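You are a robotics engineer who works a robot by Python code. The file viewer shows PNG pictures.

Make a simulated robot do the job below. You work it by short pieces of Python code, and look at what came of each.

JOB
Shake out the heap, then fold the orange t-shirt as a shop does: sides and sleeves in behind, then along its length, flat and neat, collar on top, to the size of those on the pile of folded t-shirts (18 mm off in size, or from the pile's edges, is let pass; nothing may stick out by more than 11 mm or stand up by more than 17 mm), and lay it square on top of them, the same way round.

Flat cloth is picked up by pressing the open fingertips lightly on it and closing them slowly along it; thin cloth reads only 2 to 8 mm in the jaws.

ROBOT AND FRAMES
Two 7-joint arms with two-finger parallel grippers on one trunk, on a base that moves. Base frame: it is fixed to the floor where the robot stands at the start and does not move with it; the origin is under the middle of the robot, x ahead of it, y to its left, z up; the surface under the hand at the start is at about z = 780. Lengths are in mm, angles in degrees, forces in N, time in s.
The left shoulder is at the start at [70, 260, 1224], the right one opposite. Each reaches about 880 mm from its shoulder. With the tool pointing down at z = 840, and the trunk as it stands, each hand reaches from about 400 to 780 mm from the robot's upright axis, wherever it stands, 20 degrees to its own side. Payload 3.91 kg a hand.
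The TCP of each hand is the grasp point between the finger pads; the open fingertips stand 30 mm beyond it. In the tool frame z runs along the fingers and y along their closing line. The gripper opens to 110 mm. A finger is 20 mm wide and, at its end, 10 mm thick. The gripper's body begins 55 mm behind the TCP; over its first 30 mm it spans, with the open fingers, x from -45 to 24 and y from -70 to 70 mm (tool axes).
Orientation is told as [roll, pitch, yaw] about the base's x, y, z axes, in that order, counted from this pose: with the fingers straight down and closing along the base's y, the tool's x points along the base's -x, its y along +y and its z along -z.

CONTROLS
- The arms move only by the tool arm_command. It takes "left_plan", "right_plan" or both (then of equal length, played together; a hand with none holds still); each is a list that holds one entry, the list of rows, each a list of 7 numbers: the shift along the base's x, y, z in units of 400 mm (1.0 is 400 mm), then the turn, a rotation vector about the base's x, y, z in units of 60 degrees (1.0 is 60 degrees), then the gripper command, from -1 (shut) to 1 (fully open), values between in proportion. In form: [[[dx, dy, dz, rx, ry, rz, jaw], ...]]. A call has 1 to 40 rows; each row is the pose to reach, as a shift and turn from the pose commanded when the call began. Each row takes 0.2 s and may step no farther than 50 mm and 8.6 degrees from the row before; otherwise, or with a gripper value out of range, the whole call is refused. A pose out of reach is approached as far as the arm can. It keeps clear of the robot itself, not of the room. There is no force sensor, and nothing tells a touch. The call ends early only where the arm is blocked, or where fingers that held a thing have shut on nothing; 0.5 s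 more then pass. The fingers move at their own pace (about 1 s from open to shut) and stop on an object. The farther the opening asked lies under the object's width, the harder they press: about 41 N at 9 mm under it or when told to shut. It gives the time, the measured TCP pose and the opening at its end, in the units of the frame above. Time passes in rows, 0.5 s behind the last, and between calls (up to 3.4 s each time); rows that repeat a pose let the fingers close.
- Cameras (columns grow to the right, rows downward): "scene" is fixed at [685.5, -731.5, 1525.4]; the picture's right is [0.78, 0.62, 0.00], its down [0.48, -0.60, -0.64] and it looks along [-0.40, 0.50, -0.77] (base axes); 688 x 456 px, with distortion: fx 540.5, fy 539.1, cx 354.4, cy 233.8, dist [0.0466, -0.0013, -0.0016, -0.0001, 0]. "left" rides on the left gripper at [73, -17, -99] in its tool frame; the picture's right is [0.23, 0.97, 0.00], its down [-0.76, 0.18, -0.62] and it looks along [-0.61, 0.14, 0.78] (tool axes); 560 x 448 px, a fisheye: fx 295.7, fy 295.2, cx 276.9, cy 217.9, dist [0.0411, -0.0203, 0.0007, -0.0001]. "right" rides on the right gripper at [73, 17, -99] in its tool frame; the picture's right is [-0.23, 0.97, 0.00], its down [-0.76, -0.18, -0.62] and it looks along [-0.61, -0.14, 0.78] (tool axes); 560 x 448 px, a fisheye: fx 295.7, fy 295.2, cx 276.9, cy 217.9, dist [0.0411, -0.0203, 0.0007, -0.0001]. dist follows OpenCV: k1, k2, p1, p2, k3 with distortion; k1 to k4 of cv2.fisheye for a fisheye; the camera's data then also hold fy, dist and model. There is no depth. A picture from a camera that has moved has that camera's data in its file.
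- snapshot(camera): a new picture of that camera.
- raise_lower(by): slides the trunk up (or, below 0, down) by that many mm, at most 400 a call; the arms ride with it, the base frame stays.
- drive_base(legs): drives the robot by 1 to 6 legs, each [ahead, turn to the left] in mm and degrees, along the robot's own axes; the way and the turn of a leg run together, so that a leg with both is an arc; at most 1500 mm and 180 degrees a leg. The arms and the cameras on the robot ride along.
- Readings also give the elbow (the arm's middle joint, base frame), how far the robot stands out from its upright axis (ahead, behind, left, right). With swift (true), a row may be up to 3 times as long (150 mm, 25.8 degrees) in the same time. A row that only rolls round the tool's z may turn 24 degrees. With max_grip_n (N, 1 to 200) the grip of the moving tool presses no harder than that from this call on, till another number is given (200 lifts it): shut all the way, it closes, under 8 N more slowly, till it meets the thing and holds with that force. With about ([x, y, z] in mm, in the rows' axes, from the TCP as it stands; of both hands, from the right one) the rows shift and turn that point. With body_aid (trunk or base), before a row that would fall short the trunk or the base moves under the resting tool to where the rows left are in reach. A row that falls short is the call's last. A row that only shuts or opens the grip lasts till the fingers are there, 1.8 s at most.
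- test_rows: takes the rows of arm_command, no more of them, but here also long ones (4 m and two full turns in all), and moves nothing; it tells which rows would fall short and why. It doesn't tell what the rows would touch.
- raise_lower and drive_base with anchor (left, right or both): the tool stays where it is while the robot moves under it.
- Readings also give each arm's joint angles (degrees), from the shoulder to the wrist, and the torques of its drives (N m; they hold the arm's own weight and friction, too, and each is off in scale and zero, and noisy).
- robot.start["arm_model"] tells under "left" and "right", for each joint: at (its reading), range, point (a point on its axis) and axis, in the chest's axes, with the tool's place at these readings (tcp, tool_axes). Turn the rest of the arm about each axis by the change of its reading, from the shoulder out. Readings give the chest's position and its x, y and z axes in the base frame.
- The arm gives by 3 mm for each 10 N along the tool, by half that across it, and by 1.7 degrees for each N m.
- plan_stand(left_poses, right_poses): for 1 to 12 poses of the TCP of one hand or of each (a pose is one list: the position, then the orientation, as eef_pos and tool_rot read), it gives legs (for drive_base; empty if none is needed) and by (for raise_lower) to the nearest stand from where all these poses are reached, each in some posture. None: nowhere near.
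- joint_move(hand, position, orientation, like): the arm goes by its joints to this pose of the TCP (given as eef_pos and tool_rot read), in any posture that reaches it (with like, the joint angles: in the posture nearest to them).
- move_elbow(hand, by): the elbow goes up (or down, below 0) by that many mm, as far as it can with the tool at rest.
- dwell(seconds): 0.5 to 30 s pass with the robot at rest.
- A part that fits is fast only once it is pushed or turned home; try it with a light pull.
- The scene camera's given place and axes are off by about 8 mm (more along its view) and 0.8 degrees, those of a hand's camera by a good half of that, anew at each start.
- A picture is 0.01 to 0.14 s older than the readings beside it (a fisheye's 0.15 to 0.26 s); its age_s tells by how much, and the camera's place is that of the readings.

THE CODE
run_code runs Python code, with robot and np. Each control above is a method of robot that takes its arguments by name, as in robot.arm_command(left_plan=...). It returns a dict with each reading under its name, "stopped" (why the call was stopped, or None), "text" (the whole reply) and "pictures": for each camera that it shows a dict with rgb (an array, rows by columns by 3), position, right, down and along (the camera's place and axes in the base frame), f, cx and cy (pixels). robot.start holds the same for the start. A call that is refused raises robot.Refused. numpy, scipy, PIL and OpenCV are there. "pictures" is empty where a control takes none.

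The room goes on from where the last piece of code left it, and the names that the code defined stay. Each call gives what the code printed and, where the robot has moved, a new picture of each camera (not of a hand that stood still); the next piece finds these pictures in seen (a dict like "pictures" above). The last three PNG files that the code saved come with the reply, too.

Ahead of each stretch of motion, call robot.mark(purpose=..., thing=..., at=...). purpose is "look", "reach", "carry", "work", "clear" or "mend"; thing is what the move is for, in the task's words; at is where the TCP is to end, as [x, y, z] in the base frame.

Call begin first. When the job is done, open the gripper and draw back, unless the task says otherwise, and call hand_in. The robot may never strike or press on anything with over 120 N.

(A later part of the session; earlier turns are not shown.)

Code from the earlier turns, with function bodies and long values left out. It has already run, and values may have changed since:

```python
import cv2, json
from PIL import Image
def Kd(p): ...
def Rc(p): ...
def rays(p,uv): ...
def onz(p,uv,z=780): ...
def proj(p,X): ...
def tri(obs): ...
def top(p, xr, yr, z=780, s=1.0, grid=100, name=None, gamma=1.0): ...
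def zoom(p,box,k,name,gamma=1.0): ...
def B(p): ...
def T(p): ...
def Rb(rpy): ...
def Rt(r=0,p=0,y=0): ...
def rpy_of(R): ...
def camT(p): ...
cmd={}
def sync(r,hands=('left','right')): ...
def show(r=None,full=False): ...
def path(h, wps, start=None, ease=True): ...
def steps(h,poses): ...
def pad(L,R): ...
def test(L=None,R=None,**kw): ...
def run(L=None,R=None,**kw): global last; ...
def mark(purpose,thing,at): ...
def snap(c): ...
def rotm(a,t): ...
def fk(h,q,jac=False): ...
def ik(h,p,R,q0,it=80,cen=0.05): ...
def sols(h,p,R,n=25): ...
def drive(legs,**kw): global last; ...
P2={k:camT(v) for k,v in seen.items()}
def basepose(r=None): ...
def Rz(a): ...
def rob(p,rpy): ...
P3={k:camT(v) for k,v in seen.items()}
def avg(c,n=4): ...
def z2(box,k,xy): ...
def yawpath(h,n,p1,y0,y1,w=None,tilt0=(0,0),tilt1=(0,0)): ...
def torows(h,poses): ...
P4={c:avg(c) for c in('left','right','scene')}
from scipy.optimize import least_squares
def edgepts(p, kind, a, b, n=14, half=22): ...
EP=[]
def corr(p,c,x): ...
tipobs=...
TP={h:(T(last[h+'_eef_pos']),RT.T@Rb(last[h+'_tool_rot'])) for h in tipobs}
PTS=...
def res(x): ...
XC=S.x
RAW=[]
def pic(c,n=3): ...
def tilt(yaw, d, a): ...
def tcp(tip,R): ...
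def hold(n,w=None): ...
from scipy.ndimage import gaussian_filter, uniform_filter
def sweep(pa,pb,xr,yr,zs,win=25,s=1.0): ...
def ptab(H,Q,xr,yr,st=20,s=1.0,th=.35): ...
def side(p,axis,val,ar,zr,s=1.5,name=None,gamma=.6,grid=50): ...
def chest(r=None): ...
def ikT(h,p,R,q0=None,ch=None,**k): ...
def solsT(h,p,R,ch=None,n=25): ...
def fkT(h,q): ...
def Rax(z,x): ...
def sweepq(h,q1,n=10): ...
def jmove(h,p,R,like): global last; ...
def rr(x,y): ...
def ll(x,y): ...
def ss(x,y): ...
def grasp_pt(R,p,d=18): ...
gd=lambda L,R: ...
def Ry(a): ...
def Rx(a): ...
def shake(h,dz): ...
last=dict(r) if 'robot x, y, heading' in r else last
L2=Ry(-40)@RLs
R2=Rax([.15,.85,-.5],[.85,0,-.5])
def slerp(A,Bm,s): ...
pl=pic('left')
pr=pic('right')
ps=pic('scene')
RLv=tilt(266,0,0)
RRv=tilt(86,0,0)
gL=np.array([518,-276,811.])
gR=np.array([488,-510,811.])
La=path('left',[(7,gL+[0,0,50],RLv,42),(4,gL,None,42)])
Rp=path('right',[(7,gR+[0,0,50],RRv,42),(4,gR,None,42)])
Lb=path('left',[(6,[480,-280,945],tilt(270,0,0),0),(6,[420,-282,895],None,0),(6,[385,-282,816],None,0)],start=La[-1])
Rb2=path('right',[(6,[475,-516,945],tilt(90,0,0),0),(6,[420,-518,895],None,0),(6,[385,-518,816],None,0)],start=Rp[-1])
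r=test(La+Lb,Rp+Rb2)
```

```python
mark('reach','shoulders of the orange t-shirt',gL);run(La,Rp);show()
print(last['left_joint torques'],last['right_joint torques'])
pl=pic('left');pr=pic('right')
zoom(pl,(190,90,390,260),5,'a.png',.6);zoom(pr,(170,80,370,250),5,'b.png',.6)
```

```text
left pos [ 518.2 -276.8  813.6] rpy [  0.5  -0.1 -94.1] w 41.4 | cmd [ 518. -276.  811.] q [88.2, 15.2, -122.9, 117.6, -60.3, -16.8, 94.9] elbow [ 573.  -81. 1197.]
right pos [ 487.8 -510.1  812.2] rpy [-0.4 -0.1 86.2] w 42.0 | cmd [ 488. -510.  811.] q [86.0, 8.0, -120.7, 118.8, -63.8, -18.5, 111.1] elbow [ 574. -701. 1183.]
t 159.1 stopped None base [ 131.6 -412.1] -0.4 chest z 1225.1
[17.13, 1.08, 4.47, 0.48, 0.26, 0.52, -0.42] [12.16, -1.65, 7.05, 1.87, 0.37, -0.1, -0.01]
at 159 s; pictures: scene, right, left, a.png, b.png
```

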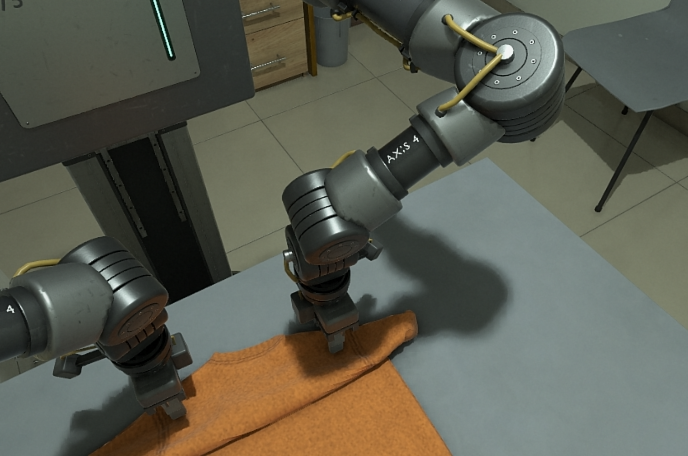

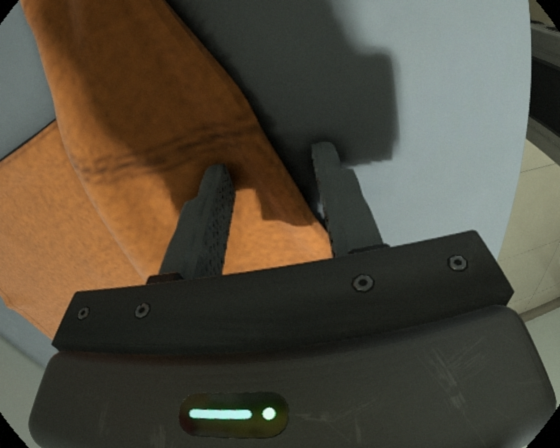

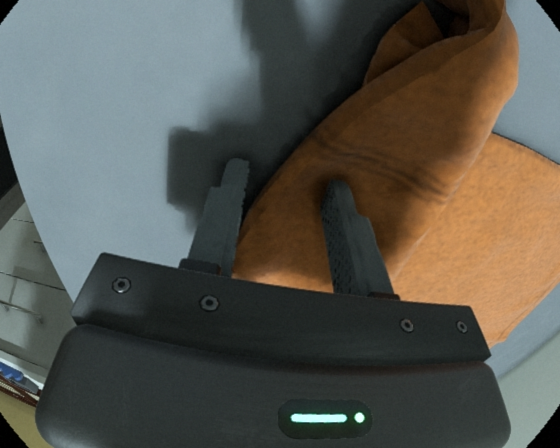

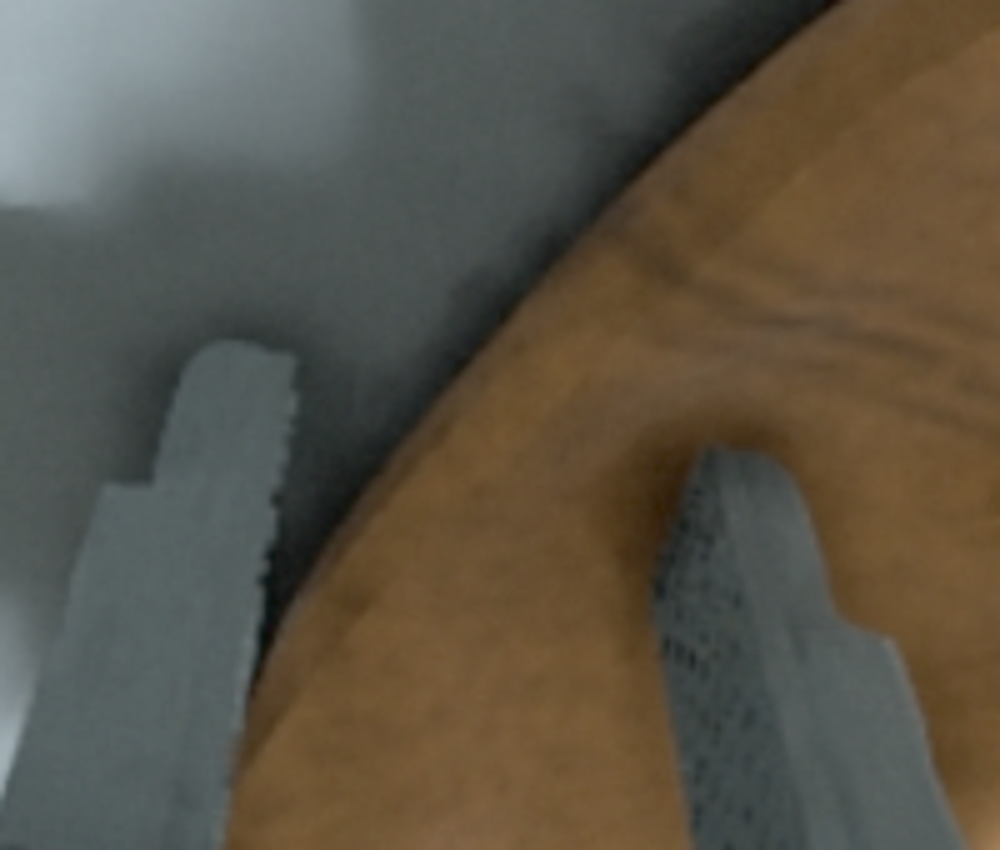

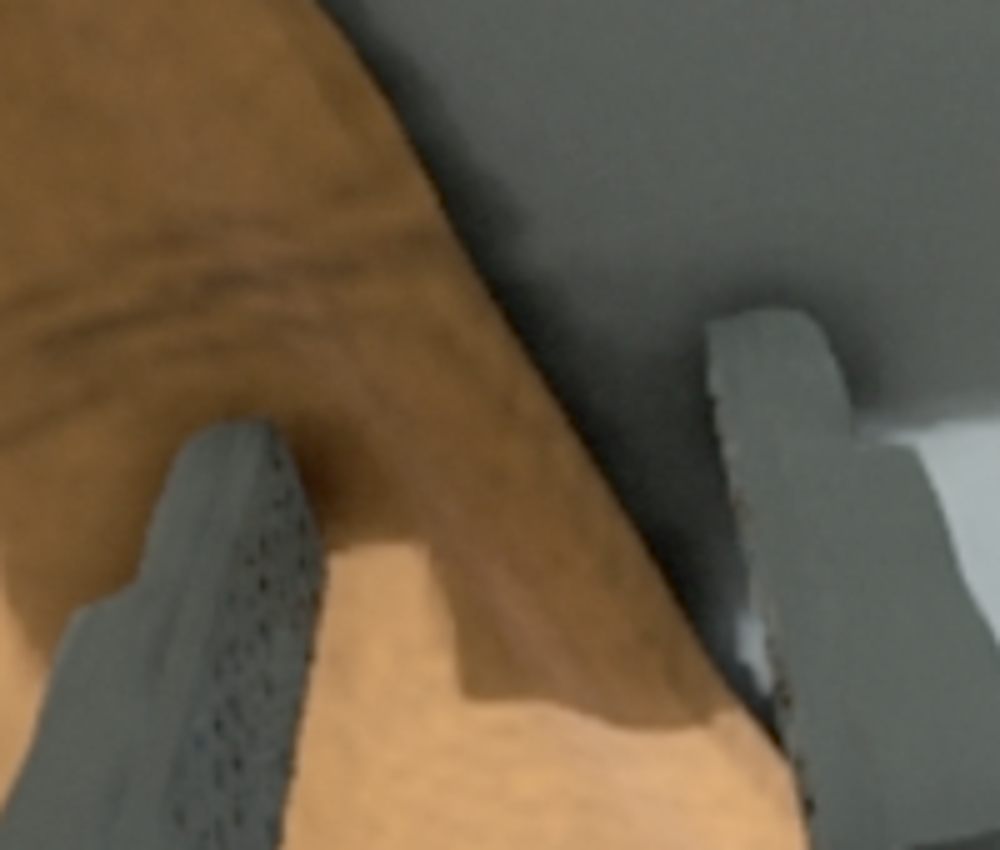

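```python
Lc=path('left',[hold(7,0),hold(1)]);Rc_=path('right',[hold(7,0),hold(1)])
run(Lc,Rc_);show()
if min(last['left_width'],last['right_width'])>1.2:
    Lb=path('left',[(6,[485,-280,945],tilt(270,0,0),0),(5,[430,-282,905],None,0)])
    Rb2=path('right',[(6,[478,-516,945],tilt(90,0,0),0),(5,[430,-517,905],None,0)])
    mark('work','draw the orange t-shirt flat by its shoulders',[385,-282,816]);run(Lb,Rb2);show()
```

```text
left pos [ 517.8 -276.8  812.3] rpy [  0.4   0.  -94.1] w 2.7 | cmd [ 518. -276.  811.] q [88.0, 15.1, -122.9, 117.5, -60.4, -16.8, 94.8] elbow [ 573.  -81. 1195.]
right pos [ 488.  -510.1  812.5] rpy [-0.1  0.  86.1] w 2.9 | cmd [ 488. -510.  811.] q [86.0, 8.1, -120.5, 118.6, -63.9, -18.0, 111.0] elbow [ 573. -702. 1183.]
t 167.0 stopped None base [ 131.6 -412.1] -0.4 chest z 1224.9
left pos [ 429.5 -281.9  905. ] rpy [  0.3  -0.1 -90.2] w 2.7 | cmd [ 430. -282.  905.] q [98.7, 8.0, -117.7, 143.3, -66.7, -15.7, 130.2] elbow [ 577. -129. 1267.]
right pos [ 429.9 -517.1  904.7] rpy [ 0.2  0.  90. ] w 2.9 | cmd [ 430. -517.  905.] q [98.0, 4.4, -115.2, 139.6, -67.4, -12.7, 130.5] elbow [ 574. -676. 1264.]
t 169.7 stopped None base [ 131.6 -412.1] -0.4 chest z 1224.0
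at 170 s; pictures: scene, right, left
```

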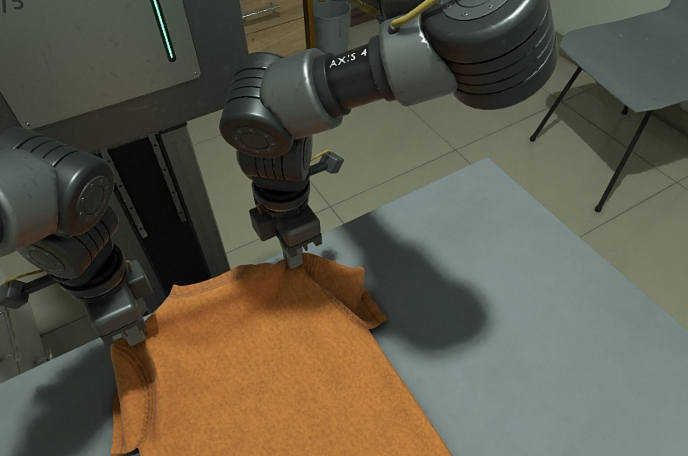

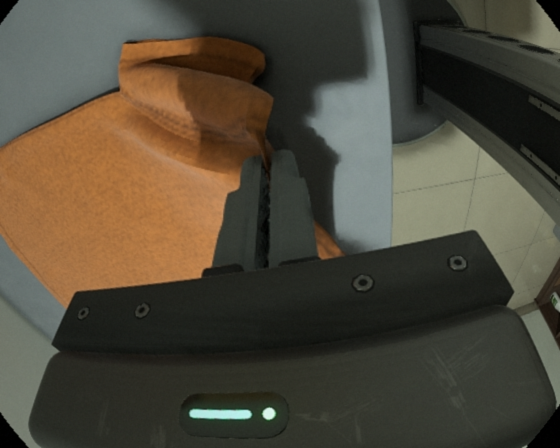

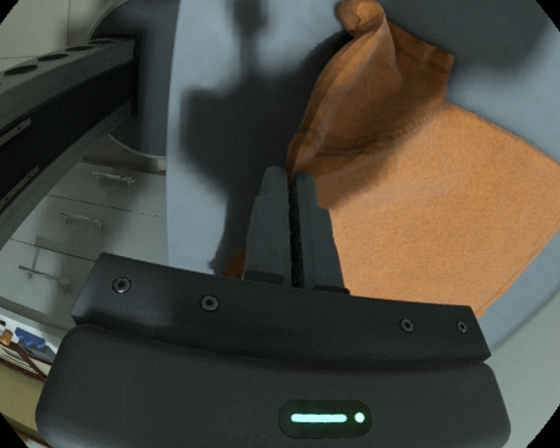

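```python
pl=pic('left');pr=pic('right');ps=pic('scene')
zoom(pl,(260,0,480,200),5,'a.png',.6);zoom(pr,(90,10,310,200),5,'b.png',.6);zoom(ps,(90,230,420,456),3,'c.png',.8)
```

```text
at 171 s; pictures: a.png, b.png, c.png
```

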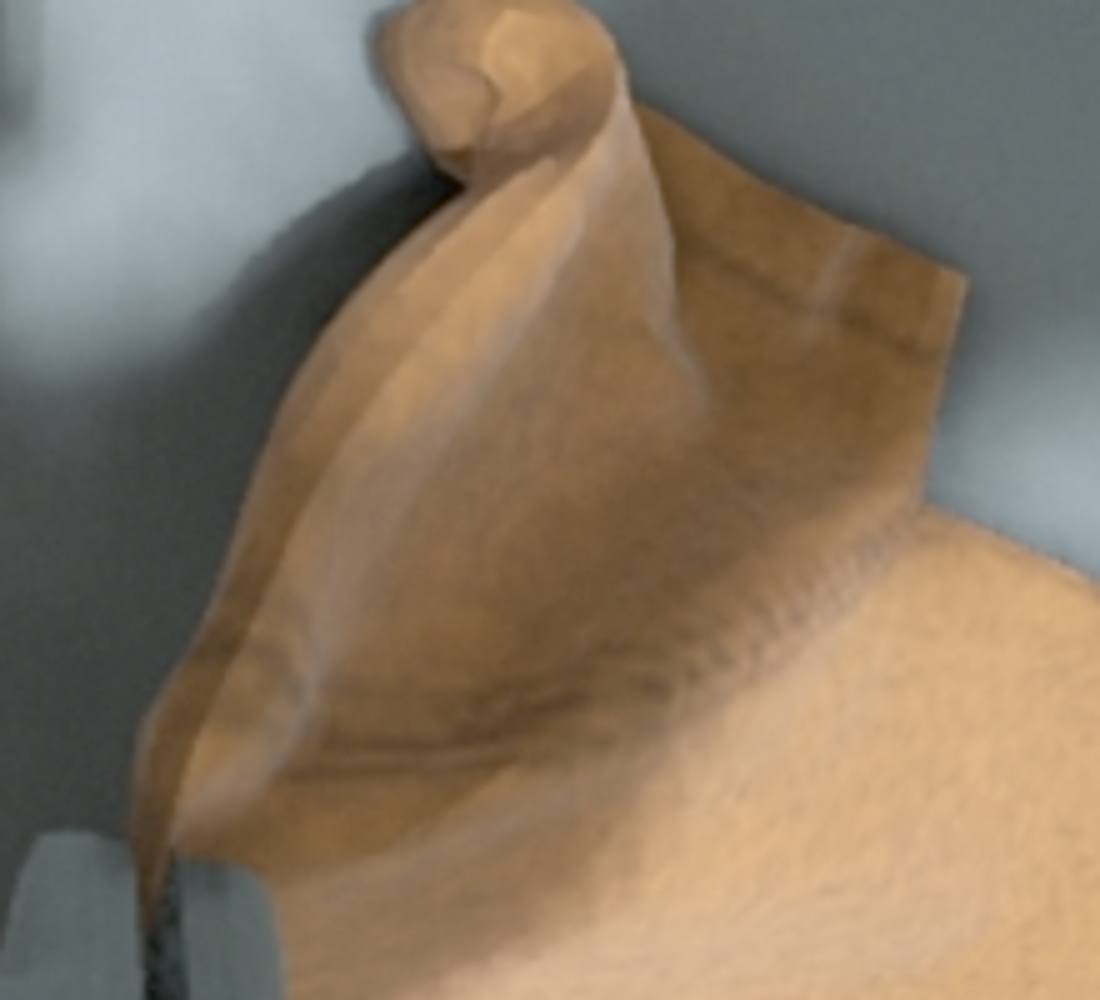

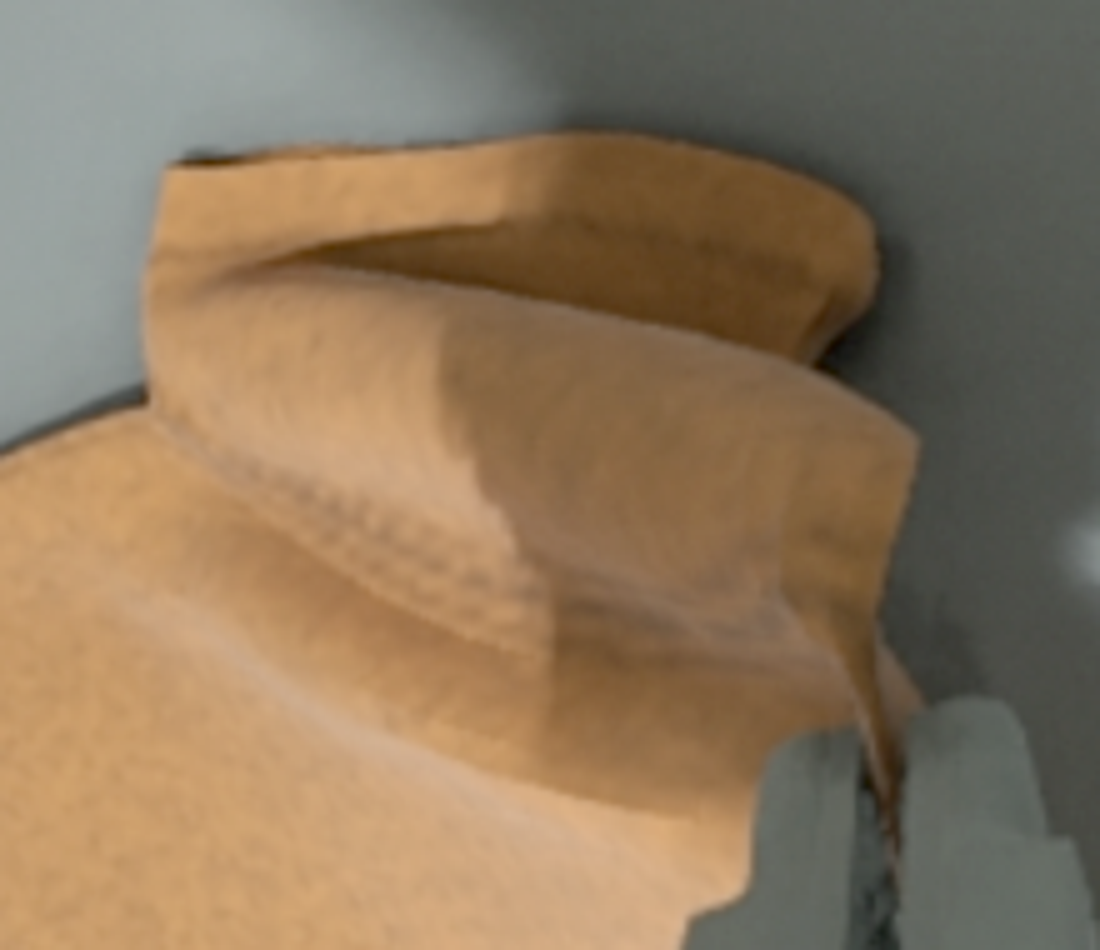

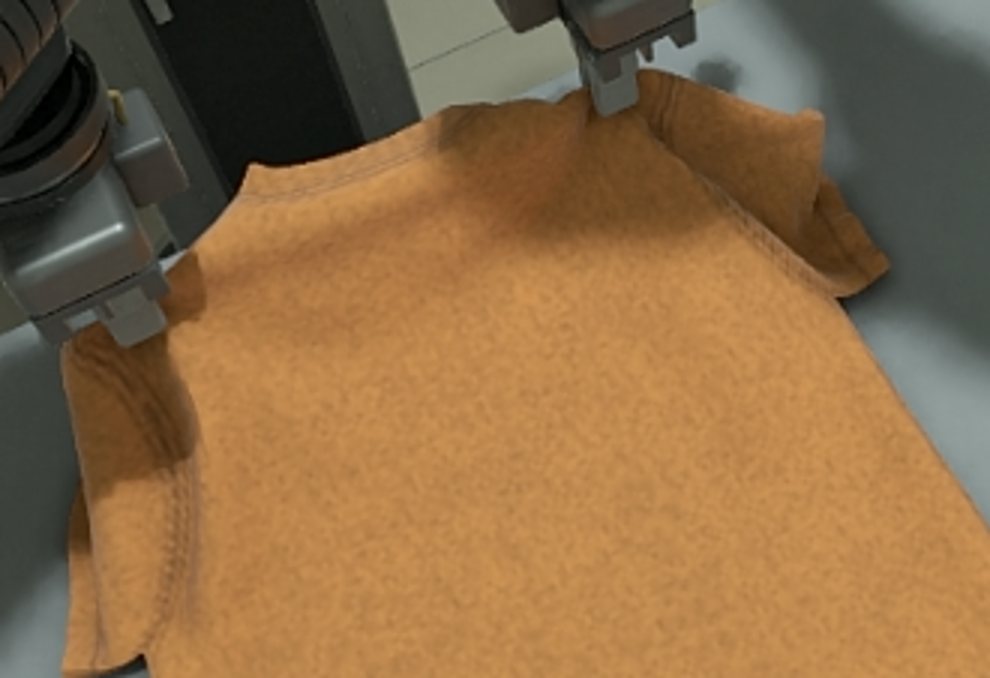

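```python
La=path('left',[(8,[388,-281,818],None,0),hold(1),hold(3,24)]);Rp=path('right',[(8,[388,-518,818],None,0),hold(1),hold(3,24)])
Lb=path('left',[(4,[400,-275,865],None,30),(9,[560,-200,1040],None,70)],start=La[-1]);Rb2=path('right',[(4,[400,-524,865],None,30),(9,[560,-610,1040],None,70)],start=Rp[-1])
r=test(La+Lb,Rp+Rb2)
if 'short' not in r['text']:
    run(La,Rp);show();mark('clear','shoulders of the orange t-shirt',Lb[-1][0]);run(Lb,Rb2);show()
```

```text
left 25 max step (np.float64(37.9), np.float64(0.0))
right 25 max step (np.float64(38.5), np.float64(0.0))
every row is in reach
left pos [ 387.8 -281.6  817.9] rpy [  0.4  -0.2 -90.3] w 23.5 | cmd [ 388. -281.  818.] q [83.6, 2.6, -127.1, 138.6, -68.4, -32.1, 132.1] elbow [ 575. -163. 1163.]
right pos [ 387.7 -518.2  817.4] rpy [ 0.2  0.  89.9] w 23.7 | cmd [ 388. -518.  818.] q [83.1, -0.5, -124.3, 135.4, -69.4, -28.6, 132.3] elbow [ 571. -646. 1162.]
t 173.7 stopped None base [ 131.6 -412.1] -0.4 chest z 1224.2
left pos [ 559.8 -200.3 1040.7] rpy [  0.   -0.2 -90.3] w 69.5 | cmd [ 560. -200. 1040.] q [127.1, 28.0, -126.6, 127.7, -57.0, 15.6, 93.8] elbow [ 489.    2. 1418.]
right pos [ 559.7 -611.1 1040.3] rpy [ 0.2 -0.3 90.1] w 69.7 | cmd [ 560. -610. 1040.] q [117.0, 29.6, -110.5, 126.0, -70.6, 15.2, 94.2] elbow [ 507. -836. 1370.]
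t 176.8 stopped None base [ 131.6 -412.1] -0.4 chest z 1224.1
at 177 s; pictures: scene, right, left
```

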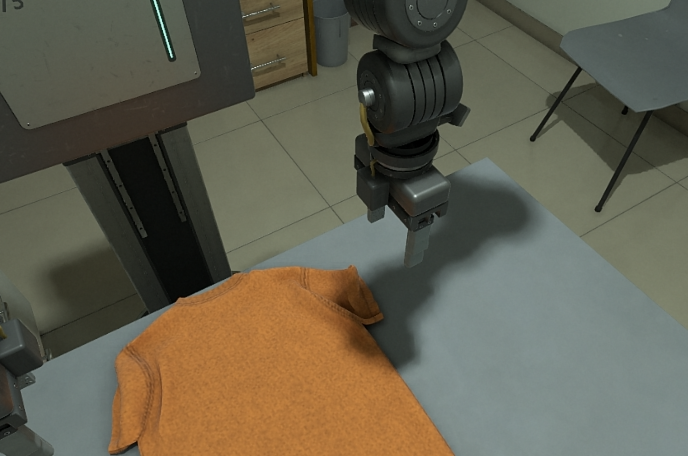

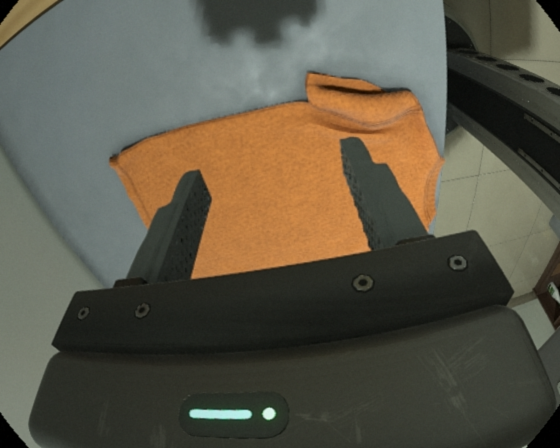

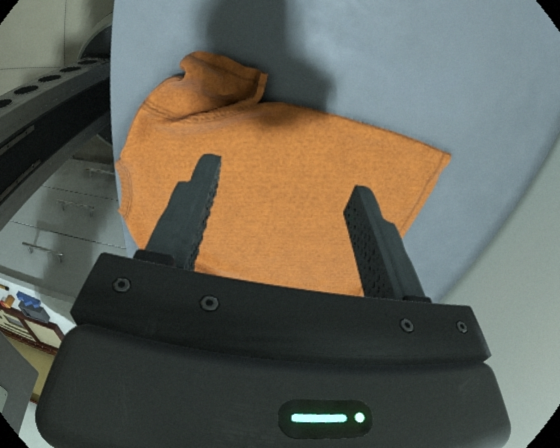

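```python
sync(last)
pl=pic('left',4);pr=pic('right',4);ps=pic('scene',4);F0=(pl,pr,ps)
top(ps,(310,870),(-700,-100),z=786,s=1.7,grid=50,name='a.png',gamma=.8)
top(pl,(310,870),(-700,-100),z=786,s=1.7,grid=50,name='b.png',gamma=.8)
top(pr,(310,870),(-700,-100),z=786,s=1.7,grid=50,name='c.png',gamma=.8);
```

```text
at 177 s; pictures: a.png, b.png, c.png
```

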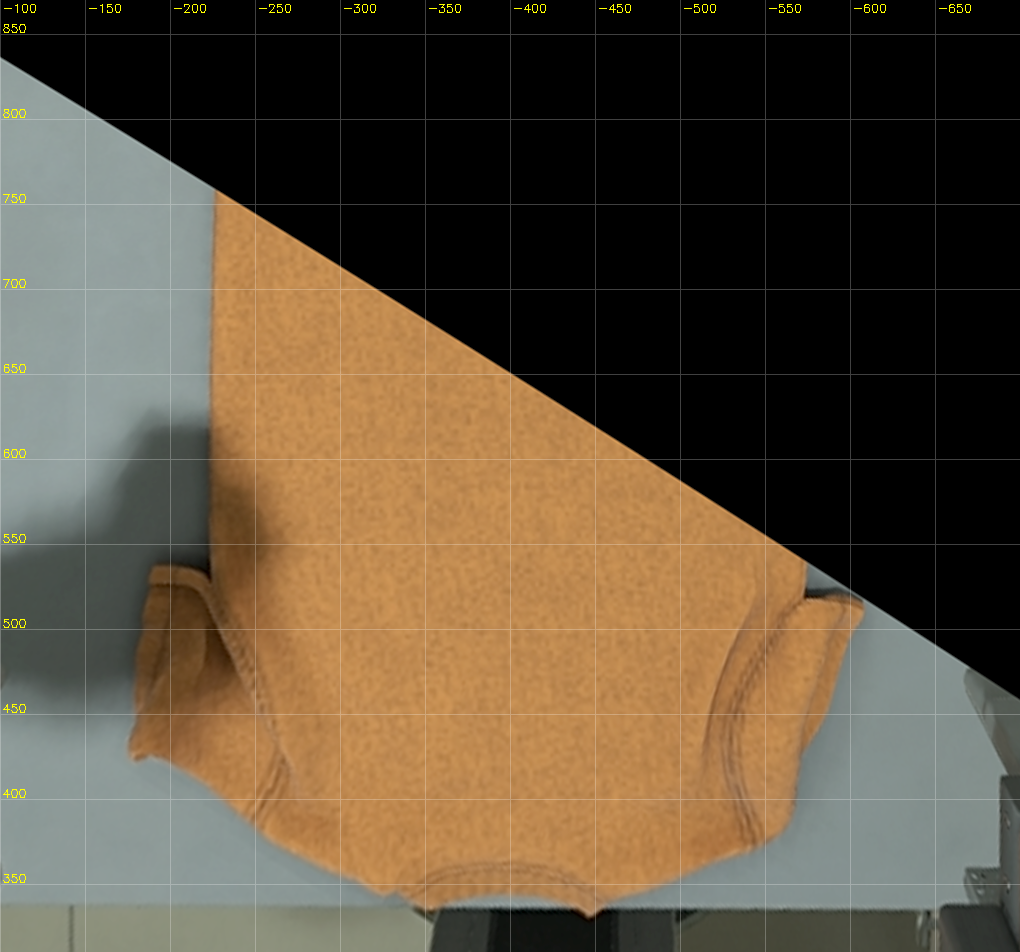

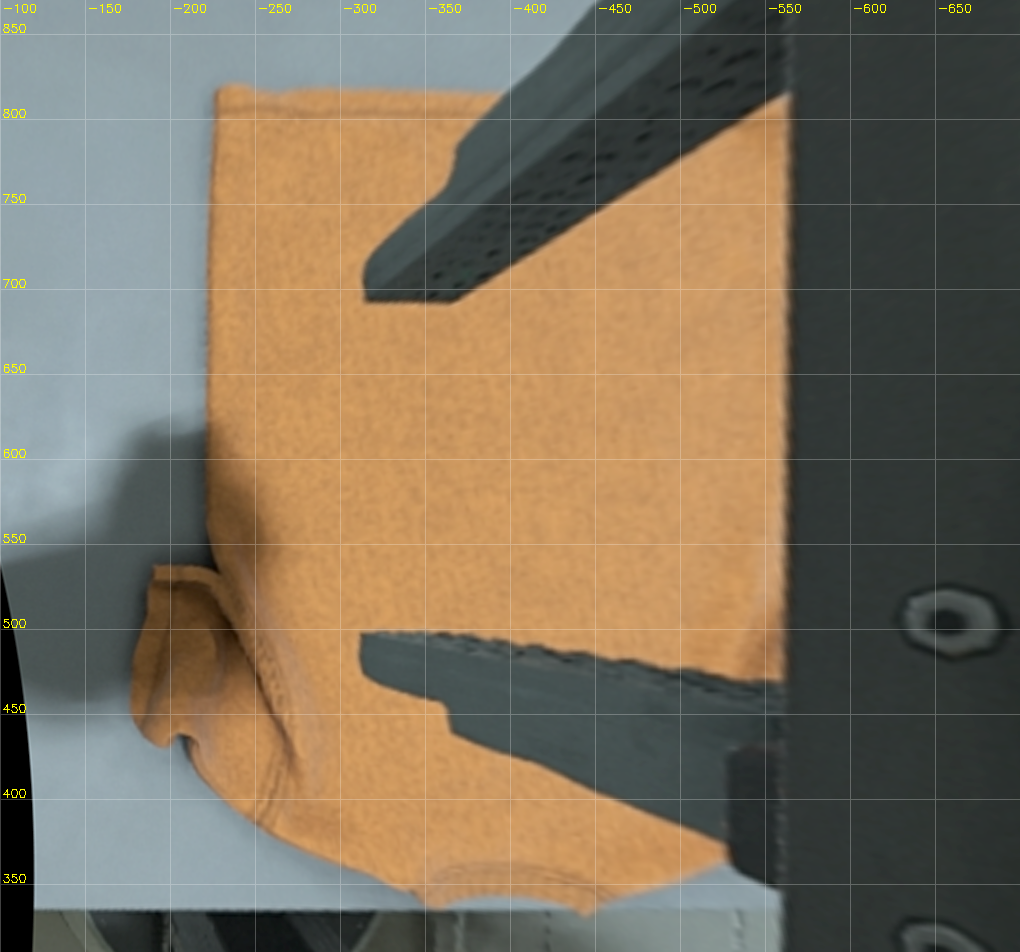

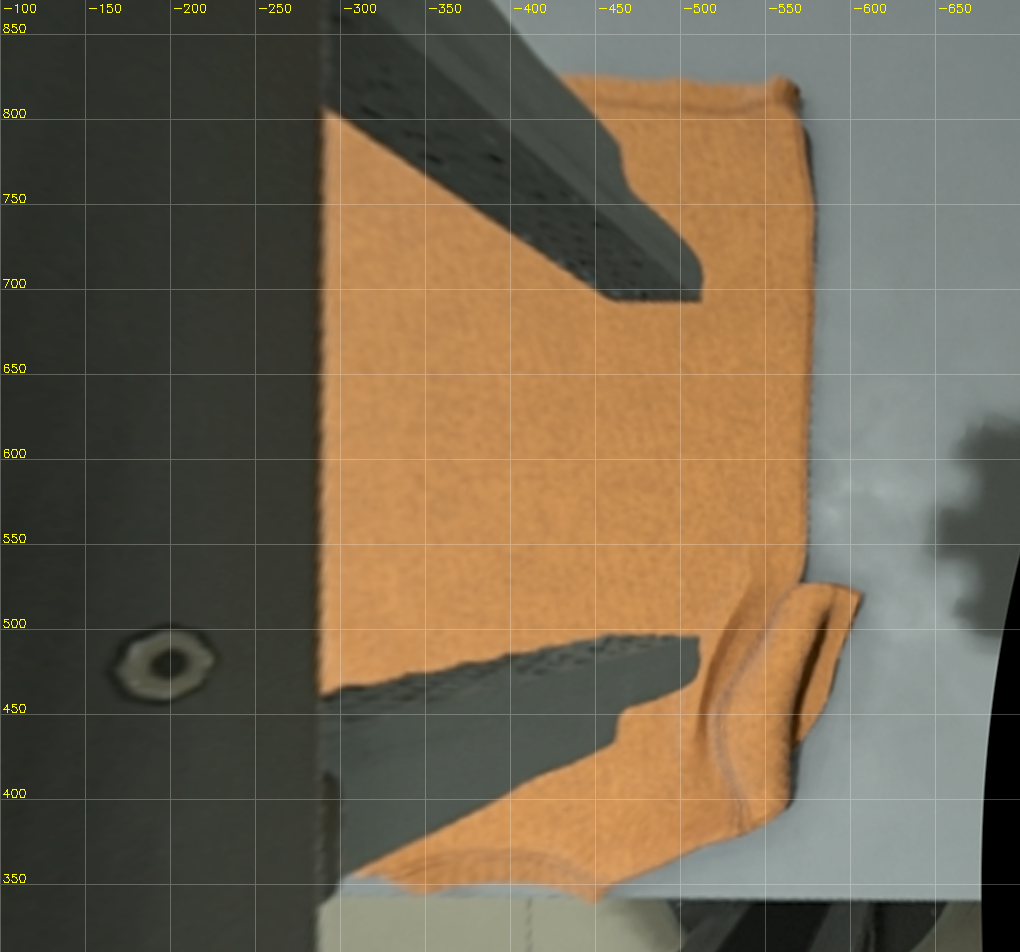

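```python
q3=corr(P3['right'],'right',XC);q4=corr(P4['right'],'right',XC);q3l=corr(P3['left'],'left',XC);q4l=corr(P4['left'],'left',XC);q2=corr(P2['right'],'right',XC)
H,Q=sweep(q3,q4,(370,630),(-1020,-800),np.arange(800,860,1.),35);ptab(H,Q,(370,630),(-1020,-800))
a=top(q3,(330,670),(-1050,-780),z=830,s=2.2,grid=50,gamma=.8);b=top(q4,(330,670),(-1050,-780),z=830,s=2.2,grid=50,gamma=.8)
Image.fromarray(np.hstack([a,b])).save('a.png')
low=[p for c,p in RAW if c=='left' and p['position'][2]<920];print(len(low))
side(corr(low[-1],'left',XC),'v',-815,(350,680),(760,870),3.5,'b.png',grid=20,gamma=.6);
```

```text
-810  -830  -850  -870  -890  -910  -930  -950  -970  -990 -1010
  620     .     .   847   826     .     .   826   829   829   829     .
  600     .     .     .   828   823   823   827   830   830   831     .
  580     .     .     .   827   828   830   830   831   831   833   821
  560     .     .     .   833   833   833   832   832   833   829   822
  540     .     .     .   836   835   834   834   833   833     .   814
  520     .     .     .   835   836   835   835   835   834     .   817
  500   838     .     .   835   835   834   834   834   836   807   816
  480   834   838   838   835   835   834   833   834   837   838   839
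  460   832   835   838   836   836   835   833   834   836   838   840
  440     .   834   839   836   834   833   834   835   839   839   842
  420     .     .     .     .     .   834   834   837   840   838   857
  400     .     .     .     .     .     .   839   841   841     .     .
  380     .     .     .     .     .   820   828     .   817   813     .
4
at 177 s; pictures: a.png, b.png
```

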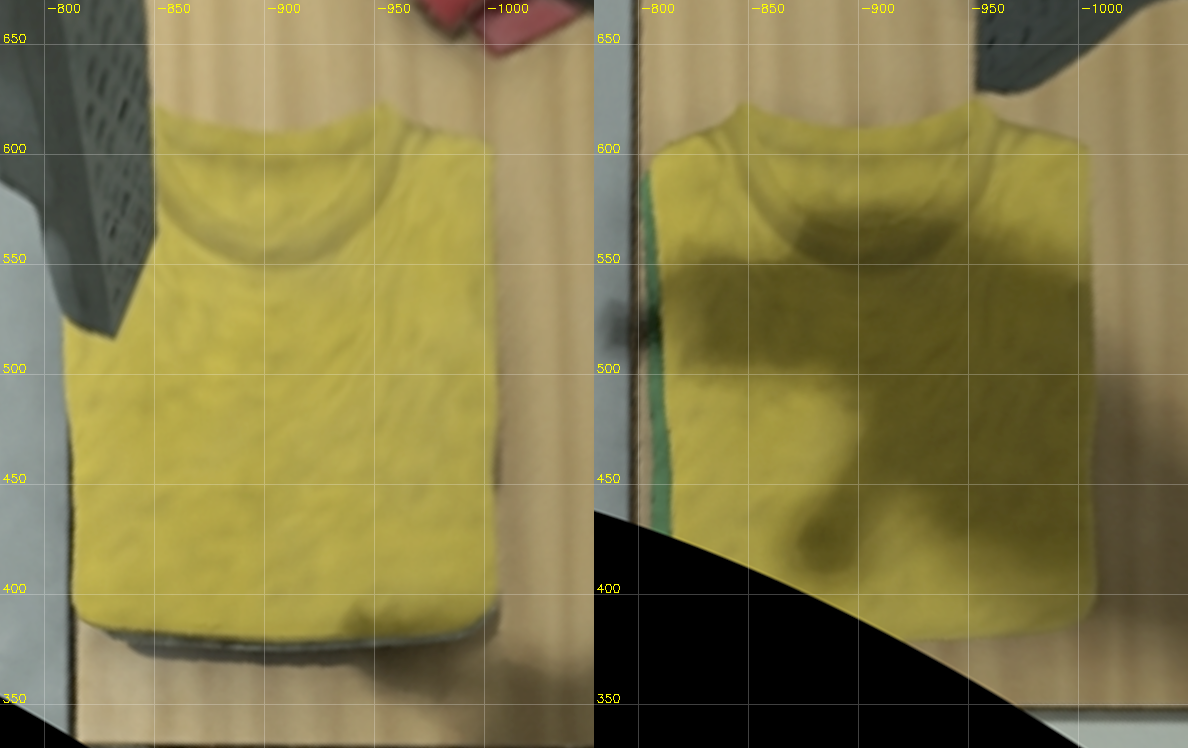

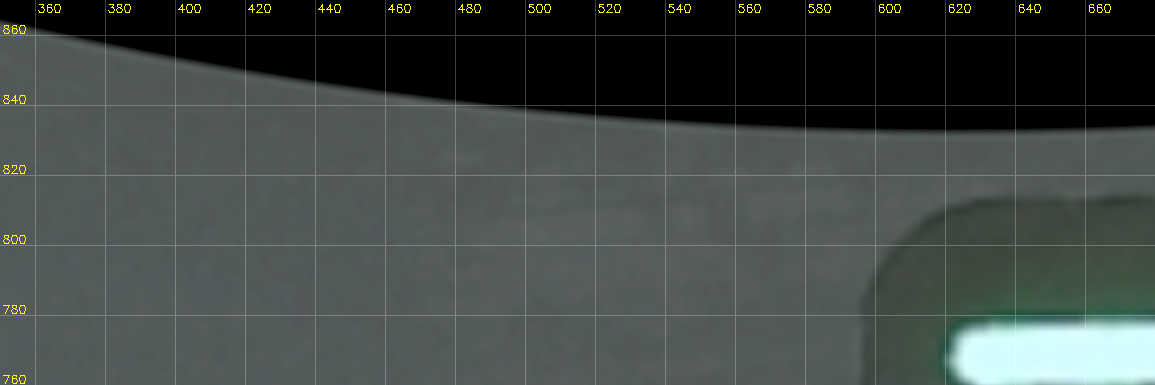

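```python
zoom(pl,(140,35,290,145),7,'a.png',.6);zoom(ps,(290,250,400,340),9,'b.png',.6);zoom(pr,(290,55,440,150),7,'c.png',.7)
H,Q=sweep(pl,ps,(380,550),(-300,-160),np.arange(778,830,1.),19);ptab(H,Q,(380,550),(-300,-160),10)
H,Q=sweep(pr,ps,(370,540),(-620,-490),np.arange(778,830,1.),19);ptab(H,Q,(370,540),(-620,-490),10)
```

```text
-165  -175  -185  -195  -205  -215  -225  -235  -245  -255  -265  -275  -285  -295
  545   792   787   787   787   787   788   788   793   785   783   782   782   783   783
  535   781   787   789   789   789   791   815   798   798   784   783   783   783   783
  525   782   787   789   789   788   793   814   798   799   817   783   783   783   783
  515   783   789   789   787   786   793   796   798   799   799   783   783   783   783
  505   784   787   788   788   787   792   796   799   800   799   783   784   784   784
  495   786   785   785   788   788   793   797   799   801   800   798   785   785   785
  485   783   784   785   787   789   797   796   800   802   781   799   796   785   785
  475   781   784   788   794   797   792   786   785   803   802   800   799   785   785
  465   779   783     .     .   811   784   783     .   802   802   801   799   785   784
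  455   806   783     .     .     .   782   778   799   801   802   784   799   819   785
  445   797   793   827     .     .     .   800   785   796     .     .   798   789   787
  435   799   803   828   807     .     .     .   785   784   793   796   796   791   786
  425   778   803   808   822     .     .     .   785   784   784   795   795   794   786
  415     .     .   809   814   815   815     .   800   785   786     .   795   792   786
  405     .   783     .   778   783   781   815   789   792   791     .   809   788   786
  395   778   828     .     .   789   787   783   789   793   794   794   788   787   786
  385   797   820   818   782   780   778   785   787   824   824   796   797   792   787
       -495  -505  -515  -525  -535  -545  -555  -565  -575  -585  -595  -605  -615
  535   817   817     .     .   788   788   788   794     .     .     .     .     .
  525   816   780   779     .   796   795   817   798   801   804     .     .     .
  515     .     .   801   798   797   819   796   798   799   801   799   797     .
  505   802     .     .   798   797   818   797   798   799   800   798   797   801
  495     .     .   799   797   797   796   797   806   801   801   821   795   778
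  485     .   794   797   796   795   797   825   805   803   803   819   829   829
  475     .   795   796   795   816   799   828   801   803   804   795   794   778
  465     .   795   796   795   795   800   826   801   802     .   813   814   778
  455     .   795   795   794     .   825   824   801   801   816   814   814   783
  445   813   795   794   792   822   804   804   800   800     .   829   812     .
  435   814   794   792   791   822   800   803   798   798   804   829   811   778
  425     .   791   790   790     .   799   797   796   796   804   823   811   789
  415   822     .   788   788     .   795   793   794   795   795   821   810   808
  405     .     .     .   822   792   792   792   792   795   795   813   808   806
  395     .     .   820   820   794   795   808   805   798   789   784   784     .
  385   817   816     .   819   817     .   809     .   820   788   784   784     .
  375   815   814   815   817   816   815   808   811   781   790     .     .     .
at 177 s; pictures: a.png, b.png, c.png
```

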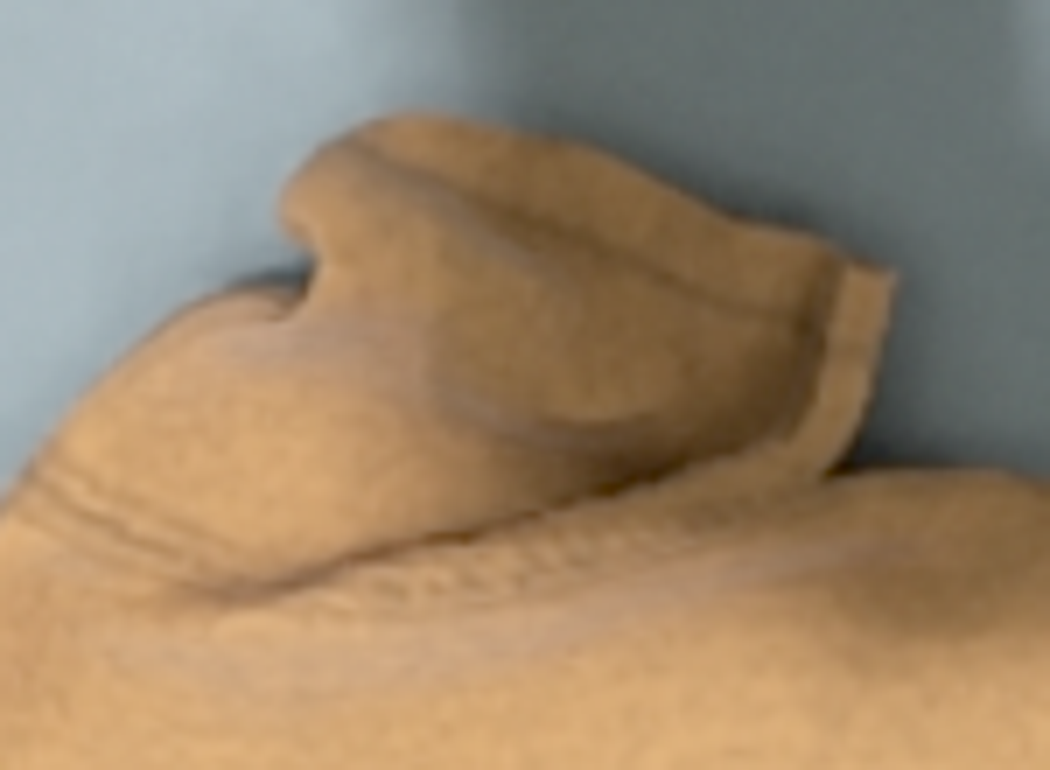

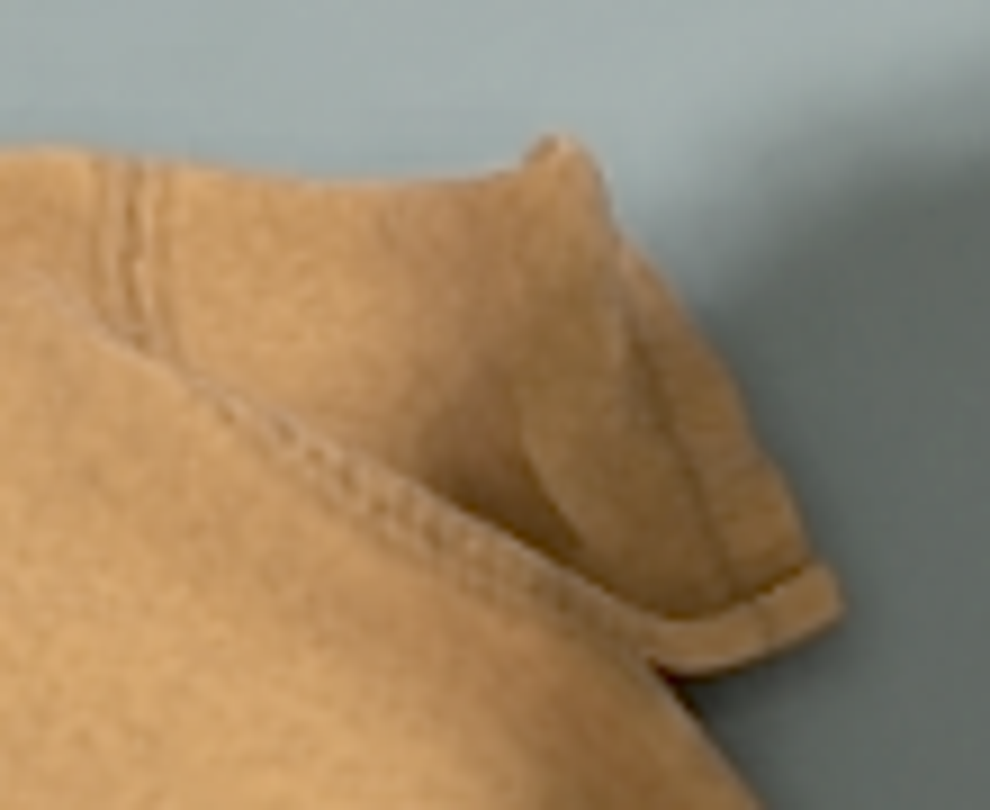

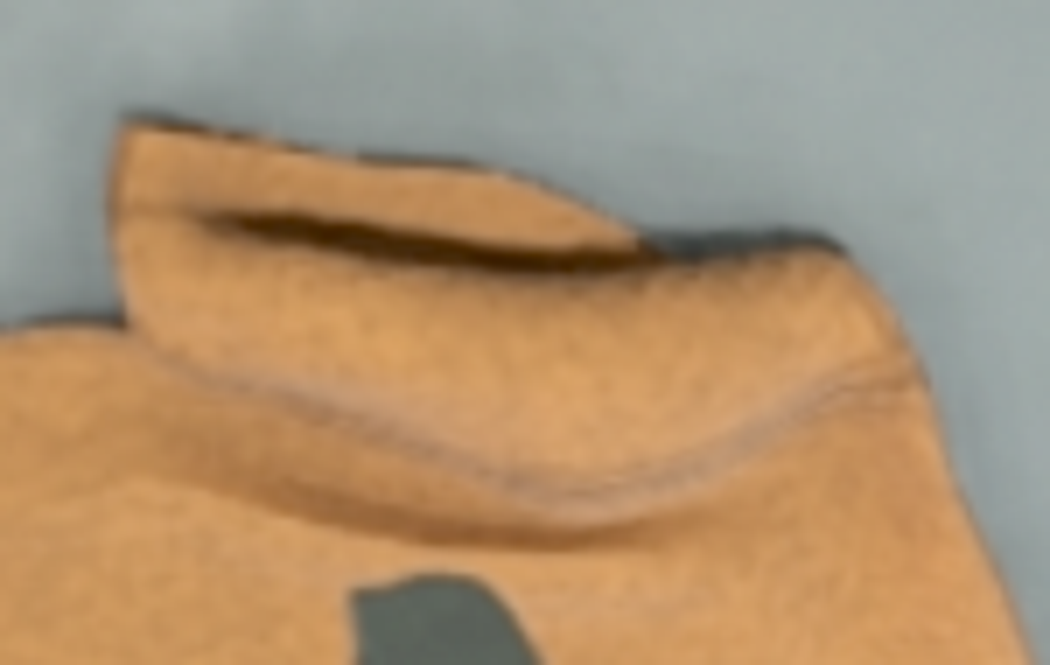

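```python
def match(pa,pb,X,z,half=22,s=1.5,rng_=14):
    xr=(X[0]-half,X[0]+half);yr=(X[1]-half,X[1]+half)
    f=lambda im:(lambda a:np.clip(gaussian_filter(a,1.1*s)-gaussian_filter(a,4*s),-.05,.05).astype(np.float32))(np.log(im.astype(float).mean(2)+10))
    a=f(top(pa,xr,yr,z,s,0));b=f(top(pb,(xr[0]-rng_,xr[1]+rng_),(yr[0]-rng_,yr[1]+rng_),z,s,0))
    c=cv2.matchTemplate(b,a,cv2.TM_CCOEFF_NORMED);_,mx,_,loc=cv2.minMaxLoc(c)
    return np.array([X[0]+rng_-loc[1]/s,X[1]+rng_-loc[0]/s,z]),mx
rawof=lambda p:[q for c,q in RAW if q['rgb'] is p['rgb']][0]
MP=[]
for ca,pa,cb,pb,pts in(('scene',ps,'left',pl,[(u,v) for u in(560,610,660) for v in(-270,-320,-370,-430) if u<790+0.63*(v+140)-10]+[(410,-350),(400,-420)]),
                       ('scene',ps,'right',pr,[(540,-400),(550,-460),(600,-380),(620,-330),(560,-330),(400,-440),(400,-490),(660,-320)]),
                       ('left',pl,'right',pr,[(u,v) for u in(550,610,660) for v in(-330,-400,-470,-520)])):
    for X in pts:
        Y,q=match(pa,pb,X,784)
        if q>.45: MP.append((ca,rawof(pa),proj(pa,[[*X,784]])[0],cb,rawof(pb),proj(pb,[Y])[0]));print(ca,cb,X,np.round(Y[:2]-X,1),round(q,2))
EP2=list(EP)
for c,p,k,a,b in(('left',rawof(pl),'F',-320,-120),('right',rawof(pr),'F',-690,-480),('scene',rawof(ps),'F',-300,190)):
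    uv=edgepts(p,k,a,b);X=onz(corr(p,c,XC),uv,781);print(c,np.round(X[:,0],1));EP2.append((c,p,k,uv))
```

```text
scene left (560, -270) [-1.3  0.7] 0.88
scene left (560, -320) [-1.3  0.7] 0.93
scene left (560, -370) [-1.3  0.7] 0.91
scene left (560, -430) [-1.3  1.3] 0.87
scene left (610, -270) [-1.3  0.7] 0.9
scene left (610, -320) [-1.3  0.7] 0.92
scene left (610, -370) [-1.3  1.3] 0.92
scene left (660, -270) [-0.7  0.7] 0.88
scene left (660, -320) [-1.3  0.7] 0.92
scene left (410, -350) [ 0.  -0.7] 0.83
scene right (540, -400) [6.7 0.7] 0.86
scene right (550, -460) [6.  0.7] 0.91
scene right (600, -380) [6.7 0.7] 0.88
scene right (620, -330) [6.7 0. ] 0.83
scene right (560, -330) [6.7 0. ] 0.84
scene right (400, -490) [8.  2.7] 0.76
scene right (660, -320) [6.7 0.7] 0.8
left right (550, -330) [ 7.3 -0.7] 0.88
left right (550, -400) [ 7.3 -0.7] 0.91
left right (550, -470) [ 7.3 -0.7] 0.87
left right (550, -520) [ 7.3 -0.7] 0.56
left right (610, -330) [ 8.  -0.7] 0.86
left right (610, -400) [ 8.  -0.7] 0.89
left right (610, -470) [ 7.3 -0.7] 0.8
left right (610, -520) [ 7.3 -1.3] 0.83
left right (660, -330) [ 8.  -0.7] 0.86
left right (660, -400) [ 8.  -0.7] 0.89
left right (660, -470) [ 7.3 -1.3] 0.56
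left right (660, -520) [ 7.3 -1.3] 0.77
left [332.1 332.2 332.2 332.3 331.9 331.9 332.  332.6 332.1 332.2 332.3 332.9
 332.4]
right [337.9 338.  337.5 338.1 338.1 338.1 338.2 338.2 338.3 338.8 338.9 339.4
 339.4]
scene [349.5 333.9 334.7 334.4 334.7 335.  338.5 325.5 344.  345.2 331.7 335.9
 336.2]
at 177 s; pictures: none, as the robot has not moved
```

```python
def res2(x):
    zt,b,aF,aL,aG,aW,hw,tz=x[18:26];r=[]
    for c,p,k,uv in EP2:
        q=corr(p,c,x);X=onz(q,uv,zt)
        e={'F':X[:,0]-aF-b*X[:,1],'W':X[:,0]-aW-b*X[:,1],'L':X[:,1]-aL+b*X[:,0],'G':X[:,1]-aG+b*X[:,0]}[k]
        r+=list(e/3.)
    for h in tipobs:
        tp,R=TP[h];q=corr(P4[h],h,x)
        r+=list((proj(q,[tp+R@np.array([a,y,tz]) for y in(-55,55) for a in(hw,-hw)])-tipobs[h]).ravel()/.7)
    for i,ob in enumerate(PTS):
        for c,p,uv in ob: r+=list((proj(corr(p,c,x),x[26+3*i:29+3*i])[0]-uv)/1.2)
    for ca,pa,ua,cb,pb,ub in MP:
        r+=list((onz(corr(pa,ca,x),[ua],zt+3)-onz(corr(pb,cb,x),[ub],zt+3))[0,:2]/1.5)
    r+=list(x[:12]/np.tile([3,3,3,.4,.4,.4],2))+list(x[12:18]/[5,5,8,.6,.6,.6])+[(zt-780.3)/.7,(hw-9.5)/1,(tz-28)/2]
    return np.array(r)
S=least_squares(res2,XC,loss='soft_l1');XC1=XC;XC=S.x
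print(np.round(XC[:18].reshape(3,6),2),np.round(XC[18:26],3));print(np.round(np.percentile(abs(res2(XC)),[50,80,95]),2))
for c,p,k,uv in EP2:
    X=onz(corr(p,c,XC),uv,XC[18]);print(c,k,np.round(np.median(X[:,0 if k in'FW' else 1]),1),end='; ')
print()
for ca,pa,ua,cb,pb,ub in MP[::3]: print(ca,cb,np.round((onz(corr(pa,ca,XC),[ua],783.3)-onz(corr(pb,cb,XC),[ub],783.3))[0,:2],1),np.round((onz(corr(pa,ca,XC),[ua],783.3)-onz(corr(pa,ca,XC1),[ua],784))[0,:2],1))
```

```text
[[-4.71 -2.55 -5.7  -0.17  0.26  0.3 ]
 [ 1.26  2.3  -0.88  0.41 -0.52 -0.2 ]
 [-2.03 -0.51  7.28  0.22  0.09  0.08]] [ 7.80396e+02 -2.00000e-03  3.34742e+02  1.95078e+02 -7.99056e+02
  3.34710e+02  9.40300e+00  2.71540e+01]
[0.37 0.74 1.96]
scene F 334.3; scene L 196.0; left F 335.0; left L 195.1; right G -792.0; right G -800.0; left F 335.1; right G -796.5; right W 337.3; left F 335.8; left G -799.5; left W 337.2; right W 334.8; left F 335.1; left G -797.0; left L 197.5; right G -799.9; left F 335.1; right F 335.3; scene F 335.3; 
scene left [0.6 0.9] [1.  1.5]
scene left [ 0.5 -0.4] [2.  1.6]
scene left [ 0.6 -0.2] [1.5 1.7]
scene left [-1.4  1.9] [1.8 0.9]
scene right [-1.2 -0.5] [1.6 1.7]
scene right [-1.7 -1.9] [2.9 1.2]
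left right [-0.9 -0.1] [2.7 0.4]
left right [-1.8 -0.6] [1.9 0.4]
left right [-1.2  1.2] [3.3 1.1]
left right [-1.1  1. ] [2.8 1.1]
at 177 s; pictures: none, as the robot has not moved
```

```python
RLv=tilt(185,0,0);RRv=tilt(165,0,0)
gL=np.array([448,-188,836.]);gR=np.array([464,-596,812.])
La=path('left',[(15,gL+[0,0,40],RLv,36)]);Rp=path('right',[(15,gR+[0,0,45],RRv,30)])
r=test(La,Rp)
if 'short' not in r['text']:
    mark('reach','sleeves of the orange t-shirt',gL);run(La,Rp);show()
    pl=pic('left');pr=pic('right')
    def over(p,h,g,w,box,k,name,gamma=.6,R=None):
        R=cmd[h][1] if R is None else R
        im=np.array(Image.fromarray((255*(p['rgb']/255.)**gamma).astype(np.uint8)).crop(box).resize(((box[2]-box[0])*k,(box[3]-box[1])*k),Image.BICUBIC))
        for sg in(-1,1):
            q=proj(p,[np.array(g)+R@np.array([a,sg*b,30]) for a,b in((-10,w/2),(10,w/2),(10,w/2+10),(-10,w/2+10))])
            cv2.polylines(im,[((q-box[:2]+.5)*k).astype(np.int32)],True,(0,255,255),1)
        Image.fromarray(im).save(name)
    over(pl,'left',gL,36,(180,50,400,250),5,'a.png');over(pr,'right',gR+[0,0,10],30,(160,40,380,240),5,'b.png')
```

```text
left 15 max step (np.float64(19.9), np.float64(8.5))
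right 15 max step (np.float64(20.7), np.float64(7.5))
every row is in reach
left pos [ 447.8 -188.1  875.6] rpy [   0.2    0.  -174.9] w 35.5 | cmd [ 448. -188.  876.] q [98.5, 26.1, -129.7, 142.3, -59.9, -22.4, 22.9] elbow [ 552.  -10. 1256.]
right pos [ 463.7 -595.   856.7] rpy [ -0.2   0.2 164.7] w 29.8 | cmd [ 464. -596.  857.] q [91.5, 21.3, -121.2, 135.1, -66.3, -20.4, 34.0] elbow [ 559. -788. 1218.]
t 180.7 stopped None base [ 131.6 -412.1] -0.4 chest z 1224.0
at 181 s; pictures: scene, right, left, a.png, b.png
```

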